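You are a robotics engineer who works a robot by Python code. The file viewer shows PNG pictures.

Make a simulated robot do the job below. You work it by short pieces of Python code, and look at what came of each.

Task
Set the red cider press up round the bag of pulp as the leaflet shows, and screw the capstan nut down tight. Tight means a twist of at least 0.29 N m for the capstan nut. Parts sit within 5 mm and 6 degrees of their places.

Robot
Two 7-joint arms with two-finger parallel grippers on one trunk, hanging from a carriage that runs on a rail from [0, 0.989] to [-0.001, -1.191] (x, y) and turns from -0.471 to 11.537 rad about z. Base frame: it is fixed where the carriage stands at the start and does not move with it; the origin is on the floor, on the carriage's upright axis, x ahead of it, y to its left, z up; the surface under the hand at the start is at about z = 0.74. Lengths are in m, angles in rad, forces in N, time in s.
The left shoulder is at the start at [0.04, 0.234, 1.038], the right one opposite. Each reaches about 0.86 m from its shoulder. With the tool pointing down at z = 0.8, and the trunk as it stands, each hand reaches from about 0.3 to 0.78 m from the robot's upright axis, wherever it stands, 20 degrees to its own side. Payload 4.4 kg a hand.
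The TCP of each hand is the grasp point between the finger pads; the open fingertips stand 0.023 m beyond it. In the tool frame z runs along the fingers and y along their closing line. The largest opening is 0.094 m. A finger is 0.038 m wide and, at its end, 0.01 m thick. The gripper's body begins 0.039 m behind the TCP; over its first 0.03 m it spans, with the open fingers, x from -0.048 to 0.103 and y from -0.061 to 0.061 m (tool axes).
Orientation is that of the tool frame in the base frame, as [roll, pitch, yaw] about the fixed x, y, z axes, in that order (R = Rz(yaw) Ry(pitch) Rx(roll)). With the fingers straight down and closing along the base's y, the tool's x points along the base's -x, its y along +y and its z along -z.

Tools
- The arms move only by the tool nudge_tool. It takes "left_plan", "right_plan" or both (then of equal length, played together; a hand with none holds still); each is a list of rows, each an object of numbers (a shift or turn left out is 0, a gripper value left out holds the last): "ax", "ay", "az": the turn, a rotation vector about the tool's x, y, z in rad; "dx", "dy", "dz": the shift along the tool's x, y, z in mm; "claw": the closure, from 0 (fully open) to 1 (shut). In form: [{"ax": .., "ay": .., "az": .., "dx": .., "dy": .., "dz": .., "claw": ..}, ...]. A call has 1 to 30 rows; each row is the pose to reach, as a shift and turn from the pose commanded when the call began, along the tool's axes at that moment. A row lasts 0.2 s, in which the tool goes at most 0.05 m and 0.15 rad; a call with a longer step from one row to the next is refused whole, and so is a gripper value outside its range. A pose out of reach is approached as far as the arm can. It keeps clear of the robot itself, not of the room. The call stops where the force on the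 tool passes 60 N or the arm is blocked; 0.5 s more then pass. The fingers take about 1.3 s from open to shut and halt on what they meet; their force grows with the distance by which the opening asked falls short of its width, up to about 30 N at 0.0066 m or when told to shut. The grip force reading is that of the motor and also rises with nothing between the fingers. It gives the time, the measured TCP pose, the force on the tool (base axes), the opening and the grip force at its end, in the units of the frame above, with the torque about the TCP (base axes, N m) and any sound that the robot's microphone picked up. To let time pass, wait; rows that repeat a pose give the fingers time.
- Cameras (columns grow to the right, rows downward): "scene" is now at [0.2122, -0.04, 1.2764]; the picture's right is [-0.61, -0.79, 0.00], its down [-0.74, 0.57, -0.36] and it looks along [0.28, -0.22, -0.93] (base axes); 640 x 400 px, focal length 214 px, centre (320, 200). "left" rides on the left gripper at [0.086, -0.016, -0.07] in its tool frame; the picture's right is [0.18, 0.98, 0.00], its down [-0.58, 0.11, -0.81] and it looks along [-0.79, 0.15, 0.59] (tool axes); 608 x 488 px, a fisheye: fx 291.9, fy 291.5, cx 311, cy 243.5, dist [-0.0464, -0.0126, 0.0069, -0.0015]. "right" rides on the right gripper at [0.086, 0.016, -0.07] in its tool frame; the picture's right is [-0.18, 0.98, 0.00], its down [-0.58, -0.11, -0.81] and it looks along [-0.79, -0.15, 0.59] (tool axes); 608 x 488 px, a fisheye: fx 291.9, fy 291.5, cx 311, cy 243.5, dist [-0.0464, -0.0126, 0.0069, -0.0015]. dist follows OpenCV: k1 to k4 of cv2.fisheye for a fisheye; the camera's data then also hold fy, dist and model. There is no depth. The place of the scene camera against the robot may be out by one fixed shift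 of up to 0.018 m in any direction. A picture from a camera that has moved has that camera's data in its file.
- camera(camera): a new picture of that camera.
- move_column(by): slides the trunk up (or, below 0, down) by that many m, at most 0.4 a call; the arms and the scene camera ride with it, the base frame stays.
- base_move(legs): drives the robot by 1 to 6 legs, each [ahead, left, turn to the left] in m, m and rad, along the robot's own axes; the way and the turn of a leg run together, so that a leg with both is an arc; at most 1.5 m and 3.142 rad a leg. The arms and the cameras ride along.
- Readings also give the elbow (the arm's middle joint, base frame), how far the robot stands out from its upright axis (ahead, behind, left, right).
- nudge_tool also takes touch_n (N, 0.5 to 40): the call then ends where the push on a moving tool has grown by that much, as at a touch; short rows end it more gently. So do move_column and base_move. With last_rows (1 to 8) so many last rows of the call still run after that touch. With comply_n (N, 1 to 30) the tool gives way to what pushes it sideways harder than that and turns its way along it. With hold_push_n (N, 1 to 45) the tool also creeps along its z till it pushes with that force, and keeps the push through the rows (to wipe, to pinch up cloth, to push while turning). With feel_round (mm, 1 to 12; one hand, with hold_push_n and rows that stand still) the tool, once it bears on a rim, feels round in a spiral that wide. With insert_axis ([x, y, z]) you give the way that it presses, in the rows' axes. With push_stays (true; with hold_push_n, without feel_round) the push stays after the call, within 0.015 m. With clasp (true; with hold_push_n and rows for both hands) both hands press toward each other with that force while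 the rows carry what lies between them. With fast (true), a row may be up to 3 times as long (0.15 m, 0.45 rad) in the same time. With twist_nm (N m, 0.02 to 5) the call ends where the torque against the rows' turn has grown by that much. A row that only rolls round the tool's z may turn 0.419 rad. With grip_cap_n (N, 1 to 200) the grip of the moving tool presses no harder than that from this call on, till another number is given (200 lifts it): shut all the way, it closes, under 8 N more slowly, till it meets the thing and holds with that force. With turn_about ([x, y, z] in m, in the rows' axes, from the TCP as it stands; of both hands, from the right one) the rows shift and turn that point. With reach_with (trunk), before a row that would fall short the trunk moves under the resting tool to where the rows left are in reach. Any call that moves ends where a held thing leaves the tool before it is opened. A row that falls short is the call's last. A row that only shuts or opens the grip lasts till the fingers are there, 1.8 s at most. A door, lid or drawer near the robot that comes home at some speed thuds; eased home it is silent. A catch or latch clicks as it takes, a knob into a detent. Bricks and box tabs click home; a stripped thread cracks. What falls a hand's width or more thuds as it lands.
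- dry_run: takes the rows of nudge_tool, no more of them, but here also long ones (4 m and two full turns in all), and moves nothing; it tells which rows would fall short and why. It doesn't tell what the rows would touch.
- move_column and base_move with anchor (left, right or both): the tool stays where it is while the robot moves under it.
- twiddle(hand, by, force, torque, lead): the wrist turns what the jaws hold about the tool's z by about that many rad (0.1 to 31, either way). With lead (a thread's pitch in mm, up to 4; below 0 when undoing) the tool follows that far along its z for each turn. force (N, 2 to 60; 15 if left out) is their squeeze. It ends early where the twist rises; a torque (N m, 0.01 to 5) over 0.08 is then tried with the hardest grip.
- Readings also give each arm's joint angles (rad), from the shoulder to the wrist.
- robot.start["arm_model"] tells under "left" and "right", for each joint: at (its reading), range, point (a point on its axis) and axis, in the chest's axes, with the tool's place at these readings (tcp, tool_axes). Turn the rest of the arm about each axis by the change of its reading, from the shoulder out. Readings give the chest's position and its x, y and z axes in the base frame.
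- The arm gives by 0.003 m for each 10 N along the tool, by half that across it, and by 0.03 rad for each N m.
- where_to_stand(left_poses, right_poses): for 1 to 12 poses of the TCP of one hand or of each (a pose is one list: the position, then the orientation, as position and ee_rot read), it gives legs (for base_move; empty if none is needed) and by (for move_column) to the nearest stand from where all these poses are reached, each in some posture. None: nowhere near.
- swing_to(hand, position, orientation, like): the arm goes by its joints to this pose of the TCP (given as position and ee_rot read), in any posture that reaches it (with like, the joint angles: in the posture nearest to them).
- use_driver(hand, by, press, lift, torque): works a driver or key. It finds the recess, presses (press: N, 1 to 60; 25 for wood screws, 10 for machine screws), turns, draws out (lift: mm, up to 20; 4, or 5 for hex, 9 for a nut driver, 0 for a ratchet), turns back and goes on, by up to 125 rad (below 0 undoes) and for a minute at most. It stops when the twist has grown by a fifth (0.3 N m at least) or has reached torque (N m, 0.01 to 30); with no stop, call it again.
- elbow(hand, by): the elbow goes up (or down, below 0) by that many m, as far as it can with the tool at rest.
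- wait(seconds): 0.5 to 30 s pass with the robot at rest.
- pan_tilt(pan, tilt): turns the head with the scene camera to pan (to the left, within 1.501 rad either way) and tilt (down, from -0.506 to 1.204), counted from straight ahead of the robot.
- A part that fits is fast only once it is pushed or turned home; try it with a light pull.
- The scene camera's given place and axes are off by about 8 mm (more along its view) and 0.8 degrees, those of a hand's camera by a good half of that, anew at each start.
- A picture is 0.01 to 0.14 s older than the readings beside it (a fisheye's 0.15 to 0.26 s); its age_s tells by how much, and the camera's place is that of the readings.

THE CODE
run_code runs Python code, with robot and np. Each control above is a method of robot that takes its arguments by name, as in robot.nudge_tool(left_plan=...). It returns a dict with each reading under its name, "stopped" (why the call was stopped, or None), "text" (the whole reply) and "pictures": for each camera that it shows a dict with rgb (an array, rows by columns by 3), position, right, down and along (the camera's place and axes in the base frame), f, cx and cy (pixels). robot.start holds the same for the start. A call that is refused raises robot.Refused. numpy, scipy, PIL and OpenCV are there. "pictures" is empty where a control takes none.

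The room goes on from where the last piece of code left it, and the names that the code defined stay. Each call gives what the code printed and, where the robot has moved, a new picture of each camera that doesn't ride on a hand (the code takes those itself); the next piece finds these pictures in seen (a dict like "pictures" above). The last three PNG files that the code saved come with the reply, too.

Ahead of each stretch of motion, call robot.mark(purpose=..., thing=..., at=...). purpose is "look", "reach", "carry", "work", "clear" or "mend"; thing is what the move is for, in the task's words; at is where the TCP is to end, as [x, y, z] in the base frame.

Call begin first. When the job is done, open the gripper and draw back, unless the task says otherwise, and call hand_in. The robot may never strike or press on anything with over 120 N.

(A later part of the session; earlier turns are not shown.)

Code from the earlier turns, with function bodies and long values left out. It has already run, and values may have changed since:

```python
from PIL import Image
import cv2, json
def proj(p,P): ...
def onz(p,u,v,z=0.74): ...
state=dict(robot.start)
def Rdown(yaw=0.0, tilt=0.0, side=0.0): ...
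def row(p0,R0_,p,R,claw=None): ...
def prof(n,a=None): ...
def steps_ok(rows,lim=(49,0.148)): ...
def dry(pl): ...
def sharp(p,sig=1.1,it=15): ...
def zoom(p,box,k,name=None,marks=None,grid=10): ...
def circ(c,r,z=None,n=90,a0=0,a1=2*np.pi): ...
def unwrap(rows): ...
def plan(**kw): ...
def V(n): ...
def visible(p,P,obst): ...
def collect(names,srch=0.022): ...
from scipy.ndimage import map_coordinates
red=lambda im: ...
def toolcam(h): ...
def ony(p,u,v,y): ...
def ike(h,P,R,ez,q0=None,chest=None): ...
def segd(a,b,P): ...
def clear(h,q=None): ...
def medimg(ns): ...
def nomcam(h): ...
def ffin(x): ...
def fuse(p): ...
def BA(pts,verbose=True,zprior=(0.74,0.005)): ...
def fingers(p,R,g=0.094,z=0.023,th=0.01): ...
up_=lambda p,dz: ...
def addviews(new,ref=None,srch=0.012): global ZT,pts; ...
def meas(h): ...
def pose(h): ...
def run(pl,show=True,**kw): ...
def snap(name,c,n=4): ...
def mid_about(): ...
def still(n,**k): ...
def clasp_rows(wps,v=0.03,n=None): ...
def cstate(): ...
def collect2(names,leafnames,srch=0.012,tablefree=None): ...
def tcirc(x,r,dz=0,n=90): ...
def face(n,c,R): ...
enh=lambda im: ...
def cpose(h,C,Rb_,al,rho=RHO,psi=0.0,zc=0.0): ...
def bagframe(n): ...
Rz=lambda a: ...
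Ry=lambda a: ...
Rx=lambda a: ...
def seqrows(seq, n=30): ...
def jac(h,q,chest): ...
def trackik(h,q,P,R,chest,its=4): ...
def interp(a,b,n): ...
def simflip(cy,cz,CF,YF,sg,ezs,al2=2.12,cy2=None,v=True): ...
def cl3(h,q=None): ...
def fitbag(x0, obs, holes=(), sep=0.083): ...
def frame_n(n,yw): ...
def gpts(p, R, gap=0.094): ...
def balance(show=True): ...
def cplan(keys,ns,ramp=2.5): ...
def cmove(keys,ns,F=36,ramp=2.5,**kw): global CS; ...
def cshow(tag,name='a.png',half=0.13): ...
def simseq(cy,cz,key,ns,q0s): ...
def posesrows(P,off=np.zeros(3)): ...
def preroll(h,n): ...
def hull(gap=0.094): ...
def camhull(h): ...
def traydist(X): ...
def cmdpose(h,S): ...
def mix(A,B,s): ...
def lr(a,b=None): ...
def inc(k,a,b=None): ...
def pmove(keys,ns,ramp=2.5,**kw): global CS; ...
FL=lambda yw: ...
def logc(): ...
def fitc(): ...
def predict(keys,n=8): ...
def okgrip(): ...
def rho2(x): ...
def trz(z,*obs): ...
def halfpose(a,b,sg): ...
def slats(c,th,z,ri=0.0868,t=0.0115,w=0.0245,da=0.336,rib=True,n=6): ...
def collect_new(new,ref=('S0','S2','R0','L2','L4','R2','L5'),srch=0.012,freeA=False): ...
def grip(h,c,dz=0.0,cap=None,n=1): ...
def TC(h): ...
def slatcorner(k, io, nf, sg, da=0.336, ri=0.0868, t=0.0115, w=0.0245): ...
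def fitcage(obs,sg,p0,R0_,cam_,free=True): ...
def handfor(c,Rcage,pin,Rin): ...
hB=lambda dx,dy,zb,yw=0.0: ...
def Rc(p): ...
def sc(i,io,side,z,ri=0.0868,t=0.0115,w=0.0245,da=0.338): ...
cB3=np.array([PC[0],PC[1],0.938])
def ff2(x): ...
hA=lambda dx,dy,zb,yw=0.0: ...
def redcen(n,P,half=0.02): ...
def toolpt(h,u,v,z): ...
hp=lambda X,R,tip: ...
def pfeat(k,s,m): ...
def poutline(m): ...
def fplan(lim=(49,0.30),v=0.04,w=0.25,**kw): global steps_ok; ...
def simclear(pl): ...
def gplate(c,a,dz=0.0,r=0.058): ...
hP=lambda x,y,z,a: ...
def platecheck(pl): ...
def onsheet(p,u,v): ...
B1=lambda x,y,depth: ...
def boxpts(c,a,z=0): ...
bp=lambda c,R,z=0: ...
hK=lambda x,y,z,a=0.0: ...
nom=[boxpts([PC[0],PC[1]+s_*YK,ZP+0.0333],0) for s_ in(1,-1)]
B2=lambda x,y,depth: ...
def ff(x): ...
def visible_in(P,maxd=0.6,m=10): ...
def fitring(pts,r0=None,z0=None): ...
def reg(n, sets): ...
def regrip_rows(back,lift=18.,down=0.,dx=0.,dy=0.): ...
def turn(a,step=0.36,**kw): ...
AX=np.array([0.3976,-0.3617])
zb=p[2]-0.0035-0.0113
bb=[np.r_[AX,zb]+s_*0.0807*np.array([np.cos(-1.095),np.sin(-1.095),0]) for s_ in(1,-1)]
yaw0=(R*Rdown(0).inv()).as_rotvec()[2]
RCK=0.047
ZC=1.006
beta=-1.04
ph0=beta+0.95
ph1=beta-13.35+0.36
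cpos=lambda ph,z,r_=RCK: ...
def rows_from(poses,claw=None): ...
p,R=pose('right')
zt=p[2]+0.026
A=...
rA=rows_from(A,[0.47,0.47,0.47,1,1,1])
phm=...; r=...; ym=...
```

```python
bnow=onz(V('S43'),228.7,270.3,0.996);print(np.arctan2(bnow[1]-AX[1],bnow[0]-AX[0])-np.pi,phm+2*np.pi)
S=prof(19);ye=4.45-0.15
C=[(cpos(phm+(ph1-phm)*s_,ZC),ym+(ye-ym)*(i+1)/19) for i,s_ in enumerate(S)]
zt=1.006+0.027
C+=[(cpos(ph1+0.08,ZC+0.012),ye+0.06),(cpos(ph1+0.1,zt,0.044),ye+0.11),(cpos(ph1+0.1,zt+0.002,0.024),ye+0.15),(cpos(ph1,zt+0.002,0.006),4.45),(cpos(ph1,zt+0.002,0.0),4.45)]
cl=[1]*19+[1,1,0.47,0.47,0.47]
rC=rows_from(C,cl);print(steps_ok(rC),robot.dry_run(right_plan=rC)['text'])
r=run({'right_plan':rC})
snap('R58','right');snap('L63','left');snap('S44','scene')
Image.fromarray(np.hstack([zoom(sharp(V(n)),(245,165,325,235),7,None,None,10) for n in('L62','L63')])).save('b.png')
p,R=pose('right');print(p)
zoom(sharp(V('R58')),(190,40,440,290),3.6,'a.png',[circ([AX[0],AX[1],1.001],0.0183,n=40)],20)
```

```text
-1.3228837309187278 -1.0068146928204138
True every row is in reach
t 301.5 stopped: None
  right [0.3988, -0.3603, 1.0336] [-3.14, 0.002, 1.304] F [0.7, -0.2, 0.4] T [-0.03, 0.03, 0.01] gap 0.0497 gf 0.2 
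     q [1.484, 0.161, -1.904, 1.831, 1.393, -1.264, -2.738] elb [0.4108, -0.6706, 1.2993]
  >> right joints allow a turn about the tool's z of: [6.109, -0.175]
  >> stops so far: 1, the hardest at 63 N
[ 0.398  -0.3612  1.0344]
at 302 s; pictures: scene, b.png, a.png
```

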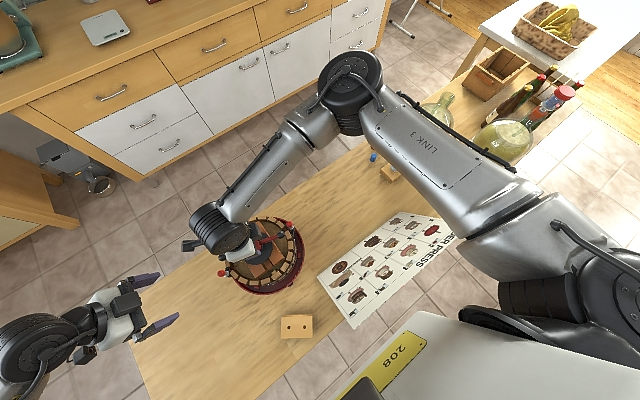

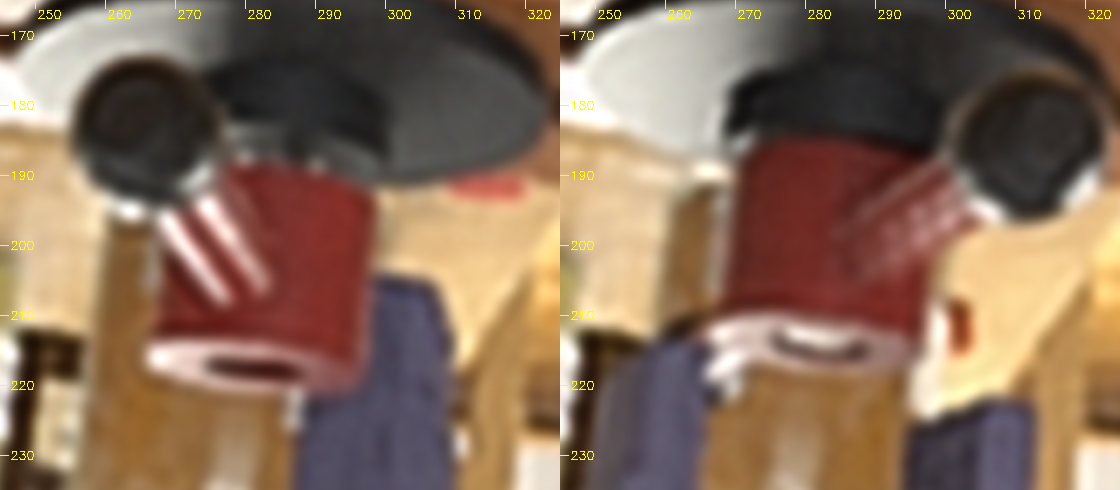

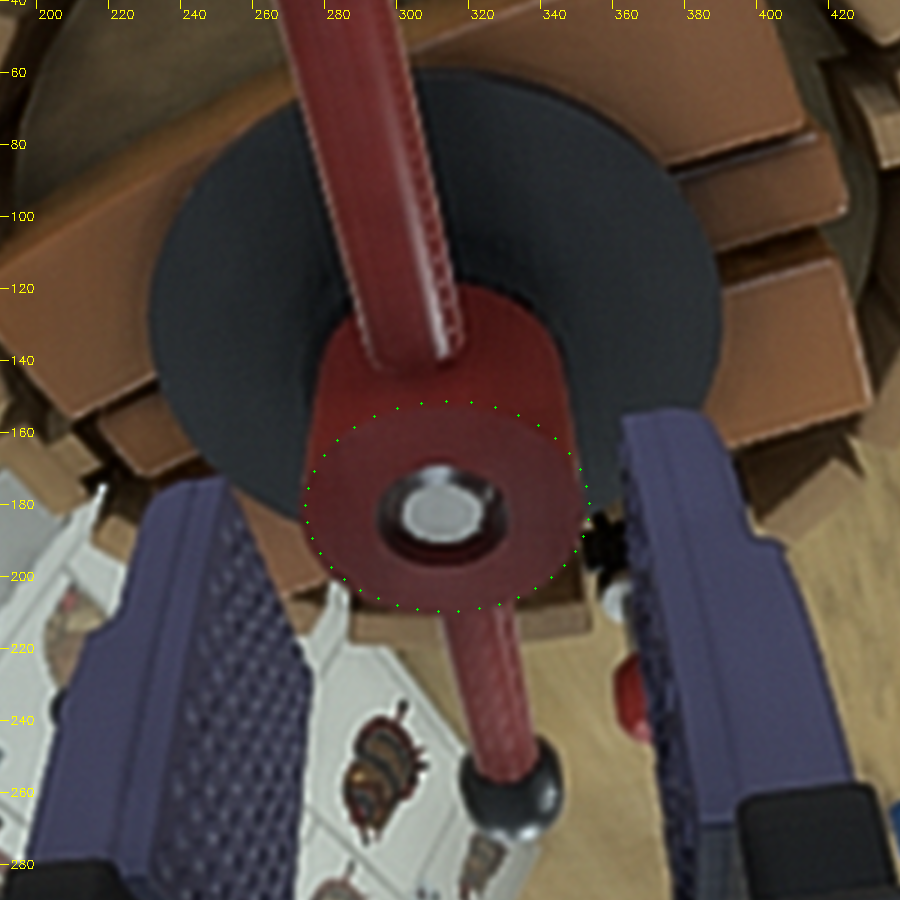

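```python
b_=toolpt('right',312.5,182.5,p[2]-1.0018);print(b_)
X=p+R.apply(b_+[0,0.0006,0]);print(X)
X[:2]=0.5*X[:2]+0.5*(p[:2]+(AX-meas('right')[0][:2]))
print(X)
r=run(plan(right=[(np.r_[X[:2],1.006],R)],v=0.012),touch_n=6)
r=grip('right',1.0)
def screw(a,step,still_=0,**kw):
    n=int(np.ceil(a/step));az=np.linspace(0,a,n+1)[1:];az=np.r_[az,[a]*still_]
    return run({'right_plan':[dict(dx=0.,dy=0.,dz=float(4*x/2/np.pi),ax=0.,ay=0.,az=float(x)) for x in az]},**kw)
yawof=lambda:(meas('right')[1]*Rdown(0).inv()).as_rotvec()[2]
ya=yawof();q7a=state['right_joint angles'][6]
r=screw(4.2,0.14,twist_nm=0.12)
print('turned',(ya-yawof())%(2*np.pi))
snap('R59','right');snap('L64','left')
Image.fromarray(np.hstack([zoom(sharp(V(n)),(245,165,325,235),7,None,None,10) for n in('L63','L64')])).save('b.png')
zoom(sharp(V('R59')),(190,40,440,290),3,'a.png',None,20)
```

```text
[-0.0005 -0.0012  0.0326]
[ 0.3973 -0.3615  1.0018]
[ 0.3972 -0.3619  1.0018]
t 303.1 stopped: None
  right [0.3998, -0.3621, 1.007] [-3.14, 0.002, 1.304] F [0.3, -0.9, 0.1] T [0.01, 0.01, 0.02] gap 0.0497 gf 0.0 
     q [1.438, 0.155, -1.934, 1.798, 1.347, -1.236, -2.745] elb [0.4086, -0.6671, 1.2838]
  >> right joints allow a turn about the tool's z of: [6.109, -0.175]
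  >> stops so far: 1, the hardest at 63 N
t 304.2 stopped: None
  right [0.3974, -0.3613, 1.007] [-3.139, 0.002, 1.304] F [-1.3, 0.7, 0.7] T [-0.05, -0.06, -0.04] gap 0.0356 gf 29.8 
     q [1.438, 0.155, -1.934, 1.799, 1.347, -1.236, -2.744] elb [0.4086, -0.6671, 1.2838]
  >> right joints allow a turn about the tool's z of: [6.109, -0.175]
  >> stops so far: 1, the hardest at 63 N
t 308.9 stopped: stopped in row 22 (right hand): the torque grew by the amount asked; the commanded pose is now the measured one
  right [0.397, -0.3606, 1.0054] [3.14, 0.002, -1.491] F [0.3, -0.7, 0.6] T [0.17, -0.12, -0.11] gap 0.0355 gf 30.0 
     q [1.206, 0.209, -1.67, 1.803, 1.182, -1.485, -0.028] elb [0.3859, -0.6859, 1.2036]
  >> right joints allow a turn about the tool's z of: [3.316, -2.967]
  >> stops so far: 1, the hardest at 63 N
  >> stopped in row 22 (right hand): the torque grew by the amount asked; the commanded pose is now the measured one
turned 2.796264974243028
at 309 s; pictures: scene, b.png, a.png
```

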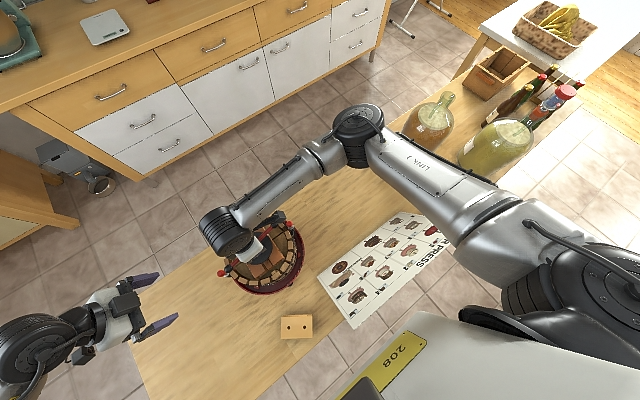

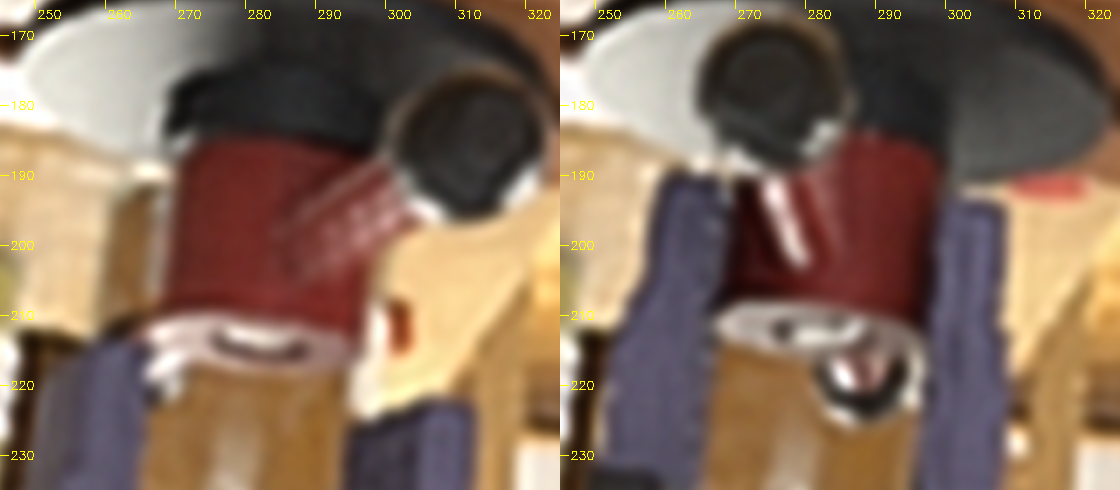

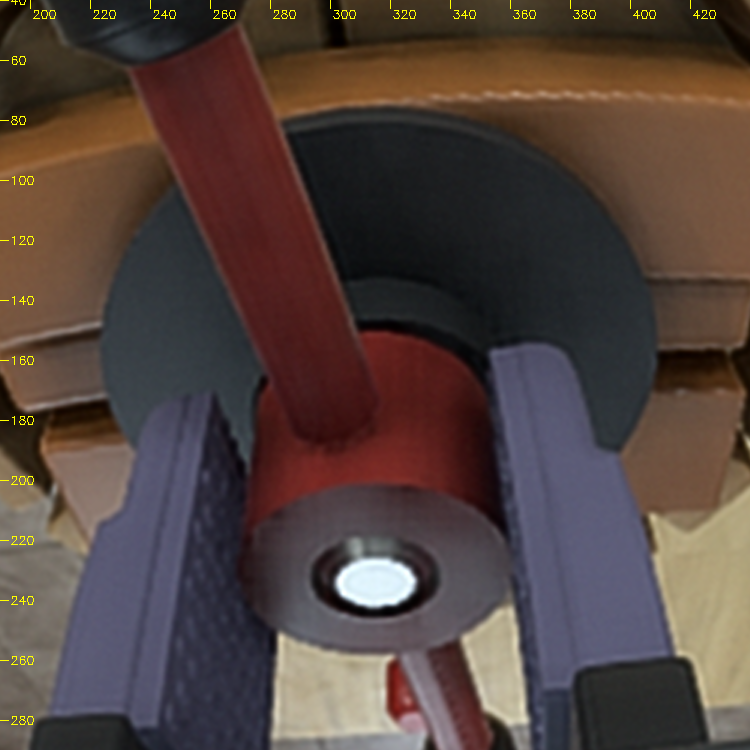

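```python
ya=yawof()
r=screw(0.7,0.025,still_=2,twist_nm=0.45)
print('turned',(ya-yawof()+1)%(2*np.pi)-1)
snap('R60','right');snap('L65','left')
Image.fromarray(np.hstack([zoom(sharp(V(n)),(190,40,440,290),2.6,None,None,20) for n in('R59','R60')])).save('a.png')
```

```text
t 313.1 stopped: stopped in row 14 (right hand): the torque grew by the amount asked; the commanded pose is now the measured one
  right [0.3971, -0.3602, 1.0052] [3.14, 0.002, -1.8] F [0.3, -0.1, -0.1] T [0.04, 0.05, -0.06] gap 0.0344 gf 30.5 
     q [1.168, 0.211, -1.628, 1.801, 1.154, -1.525, 0.265] elb [0.3794, -0.6871, 1.1931]
  >> right joints allow a turn about the tool's z of: [3.142, -3.316]
  >> stops so far: 1, the hardest at 63 N
  >> stopped in row 14 (right hand): the torque grew by the amount asked; the commanded pose is now the measured one
turned 0.30851394567863566
at 313 s; pictures: scene, a.png
```

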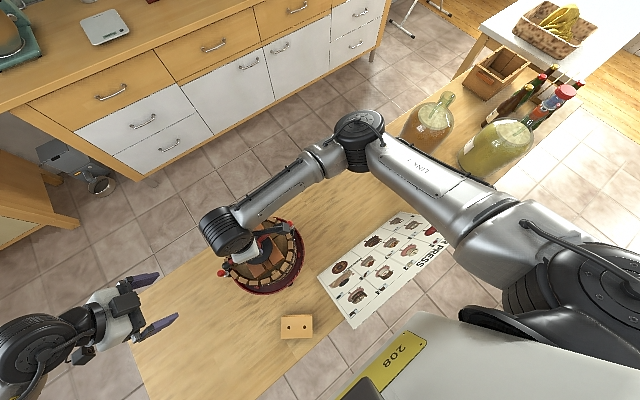

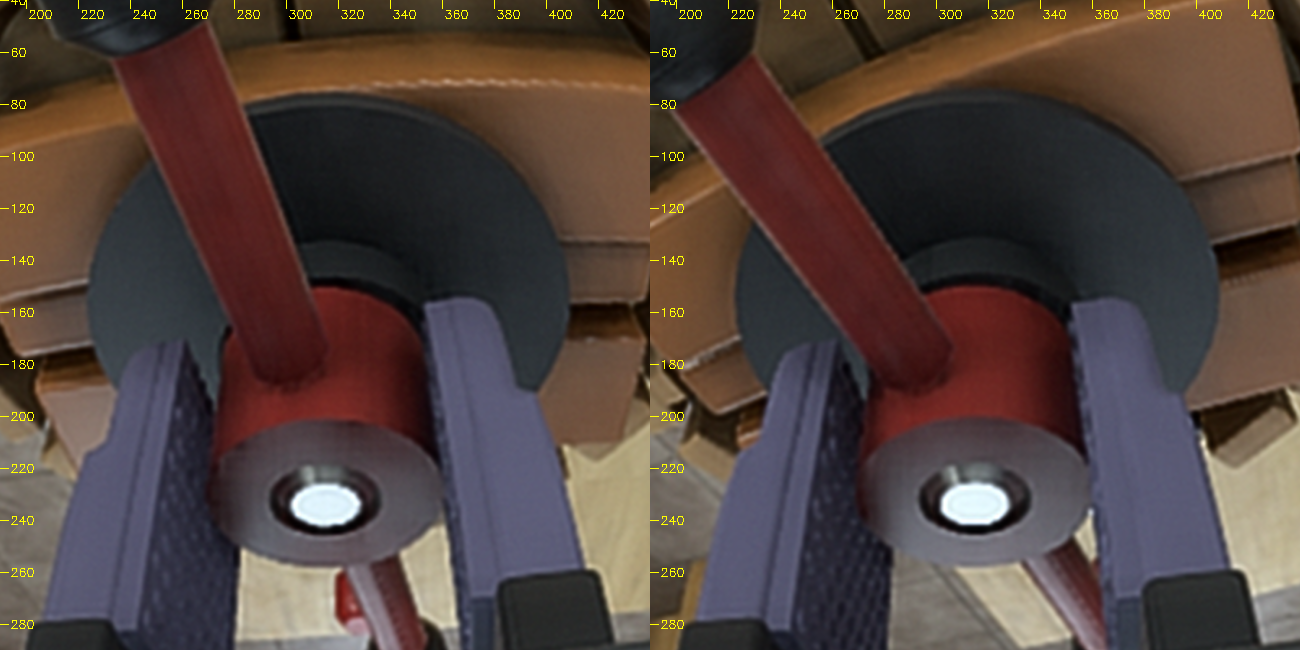

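```python
ya=yawof()
r=screw(0.06,0.02,still_=2,twist_nm=0.55)
print('turned',(ya-yawof()+1)%(2*np.pi)-1)
snap('R61','right')
def barang(n):
    # bar direction in the world and in the tool, from the red pixels of the near arm
    pv=V(n);im=pv['rgb'].astype(float);rr=(im[...,0]-im[...,1])/(im[...,0]+im[...,1]+10)
    best=[]
    for a in np.arange(-0.8,0.8,0.002):
        d=np.array([np.cos(a),np.sin(a),0]);nn=np.array([-np.sin(a),np.cos(a),0])
        X=np.array([d*r_+nn*s_+[0,-0.0006,0.0148] for r_ in np.arange(0.03,0.068,0.002) for s_ in np.linspace(-0.0045,0.0045,7)]);uv=proj(TC('right'),X)
        best.append(map_coordinates(np.clip(rr,0,0.4),[uv[:,1],uv[:,0]],order=1).mean())
    a=np.arange(-0.8,0.8,0.002)[int(np.argmax(best))];w=pv['R'].apply([np.cos(a),np.sin(a),0]);return round(a,3),round(np.arctan2(w[1],w[0]),3)
for n in('R59','R60','R61'): print(n,barang(n))
```

```text
t 314.1 stopped: stopped in row 4 (right hand): the torque grew by the amount asked; the commanded pose is now the measured one
  right [0.3971, -0.3602, 1.0052] [3.141, 0.002, -1.829] F [-0.7, 1.1, -0.6] T [0.02, -0.12, -0.2] gap 0.0344 gf 30.6 
     q [1.164, 0.211, -1.625, 1.801, 1.15, -1.529, 0.291] elb [0.3784, -0.6849, 1.1917]
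  >> right joints allow a turn about the tool's z of: [2.967, -3.316]
  >> stops so far: 1, the hardest at 63 N
  >> stopped in row 4 (right hand): the torque grew by the amount asked; the commanded pose is now the measured one
turned 0.027424863398845645
R59 (np.float64(-0.076), np.float64(-1.415))
R60 (np.float64(-0.256), np.float64(-1.544))
R61 (np.float64(-0.256), np.float64(-1.573))
at 314 s; pictures: scene
```

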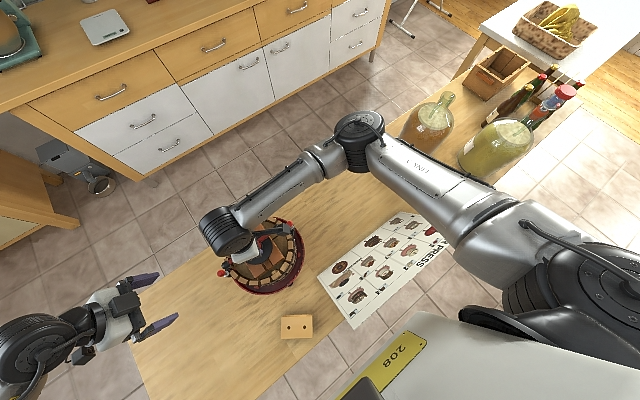

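```python
p,R=pose('right')
endp=np.array([0.41,-0.58,1.10])
way=[(p+[0,0,0.05],R),(np.array([0.40,-0.43,1.09]),R),(endp,R)]
pl=plan(right=way,v=0.035,claw={'right':0.0},clawspan=(0.3,0.9));simclear(pl)
if dry(pl):
    robot.mark(purpose='clear',thing='capstan nut',at=list(endp))
    grip('right',0.47)
    snap('L66','left')
    pl=plan(right=way,v=0.035,claw={'right':0.0},clawspan=(0.3,0.9))
    r=run(pl)
    snap('R62','right');snap('L67','left');snap('S45','scene')
    mk=[np.vstack([slats(cB3,a_,0.938,da=0.338) for a_ in(0,np.pi)]),np.vstack(nom),np.vstack([circ([AX[0],AX[1],0.959],0.0455,n=50)])]
    zoom(V('S45'),(205,200,315,300),9,'a.png',mk,10)
    Image.fromarray(np.hstack([zoom(sharp(V(n)),(195,10,405,240),3.2,None,None,20) for n in('L65','L67')])).save('b.png')
    Image.fromarray(np.hstack([cv2.resize(V(n)['rgb'][100:400,60:560],None,fx=1.6,fy=1.6,interpolation=cv2.INTER_LANCZOS4) for n in('S30','S45')])).save('c.png')
```

```text
right clear [0.182 0.297 0.366] err 0.0 q [ 1.29  0.82 -1.48  2.18  1.34 -1.58  0.03] elbow [ 0.306 -0.89   1.266]
9 rows: every row is in reach
t 315.1 stopped: None
  right [0.3967, -0.3606, 1.0049] [-3.141, 0.001, -1.817] F [-0.4, 0.6, 0.9] T [-0.04, 0.03, 0.01] gap 0.0499 gf 0.0 
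     q [1.164, 0.213, -1.625, 1.803, 1.15, -1.529, 0.283] elb [0.3784, -0.6849, 1.1917]
  >> right joints allow a turn about the tool's z of: [2.967, -3.316]
  >> stops so far: 1, the hardest at 63 N
t 317.4 stopped: None
  right [0.4126, -0.5796, 1.099] [-3.141, 0.002, -1.821] F [-0.1, -0.4, 0.5] T [-0.02, 0.05, 0.0] gap 0.0927 gf 0.0 
     q [1.285, 0.817, -1.478, 2.168, 1.344, -1.581, 0.017] elb [0.3084, -0.8899, 1.2633]
  >> right joints allow a turn about the tool's z of: [3.142, -2.967]
  >> stops so far: 1, the hardest at 63 N
at 317 s; pictures: scene, a.png, b.png, c.png
```

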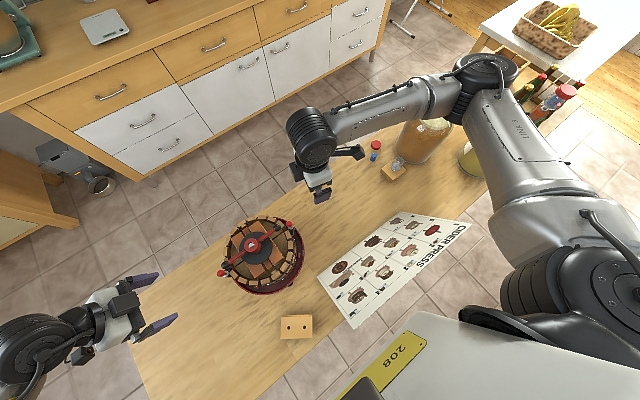

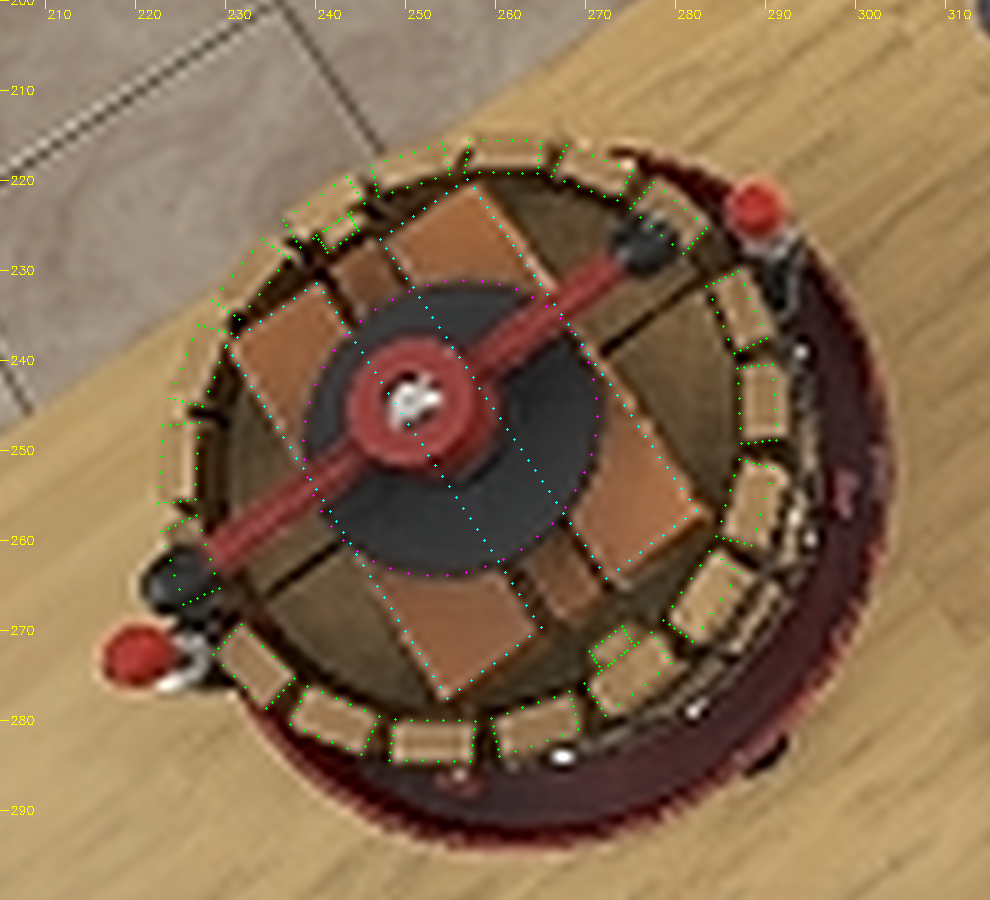

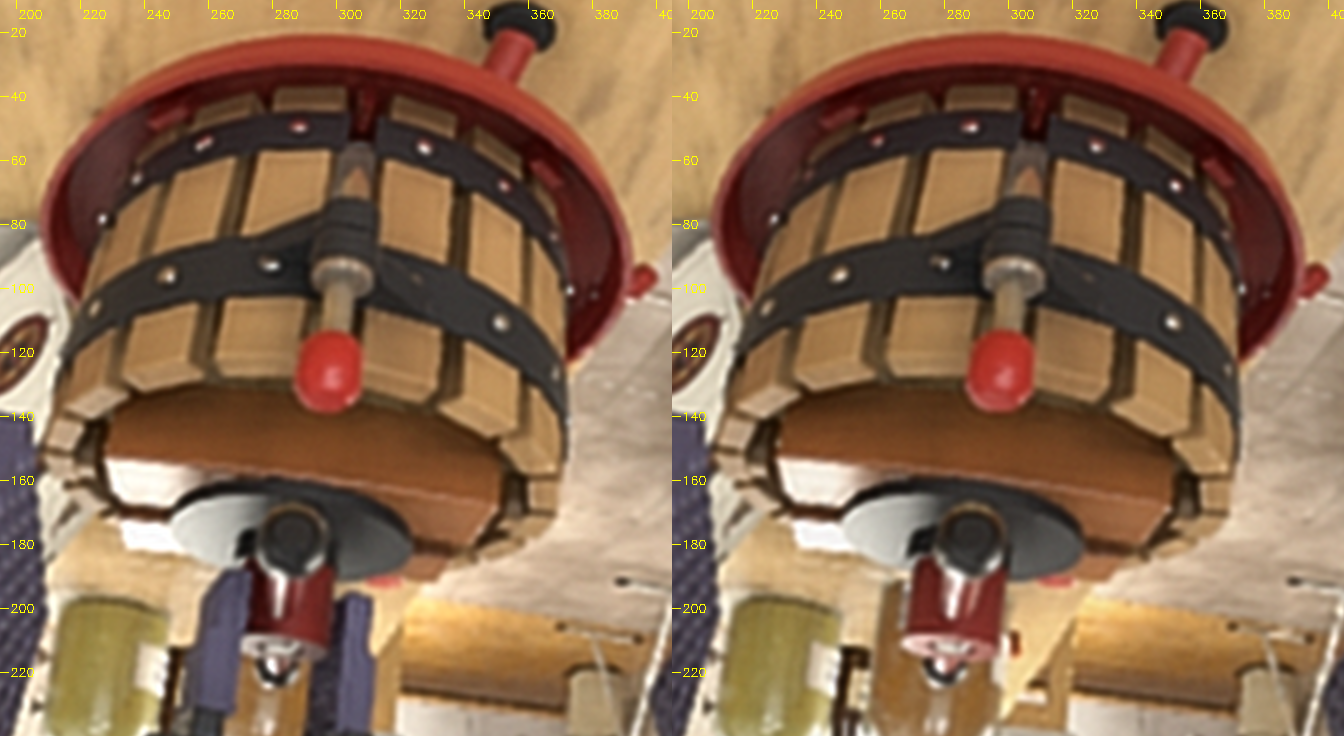

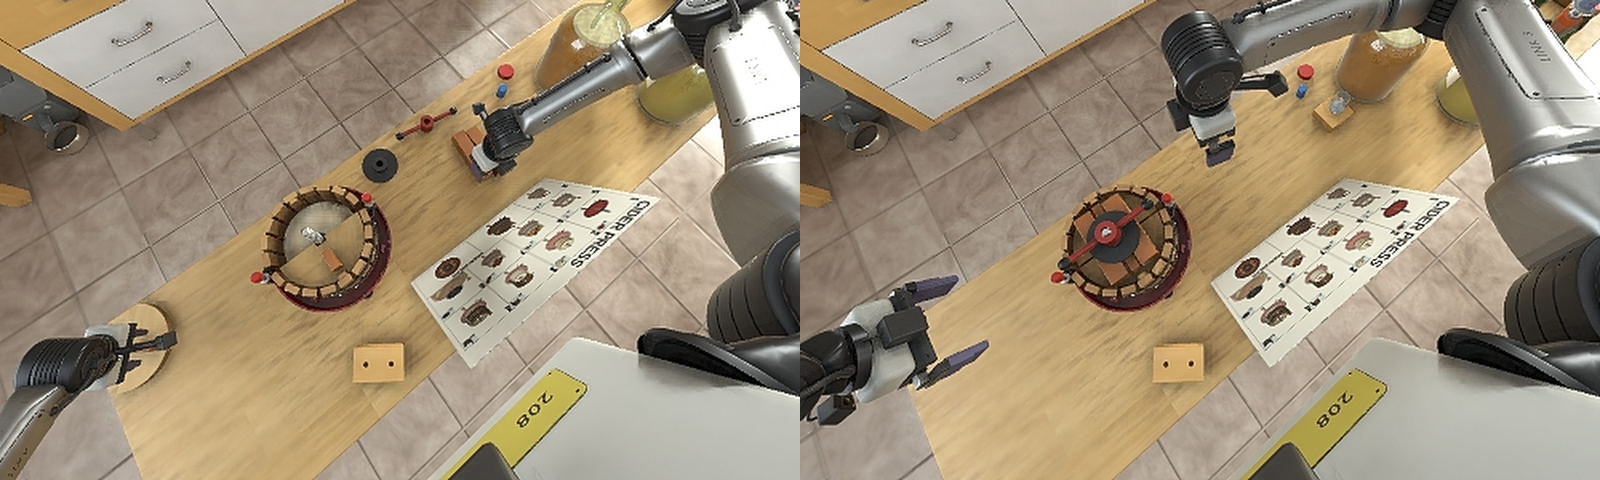

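Request:
hand_in()

```text
Handed in.
```

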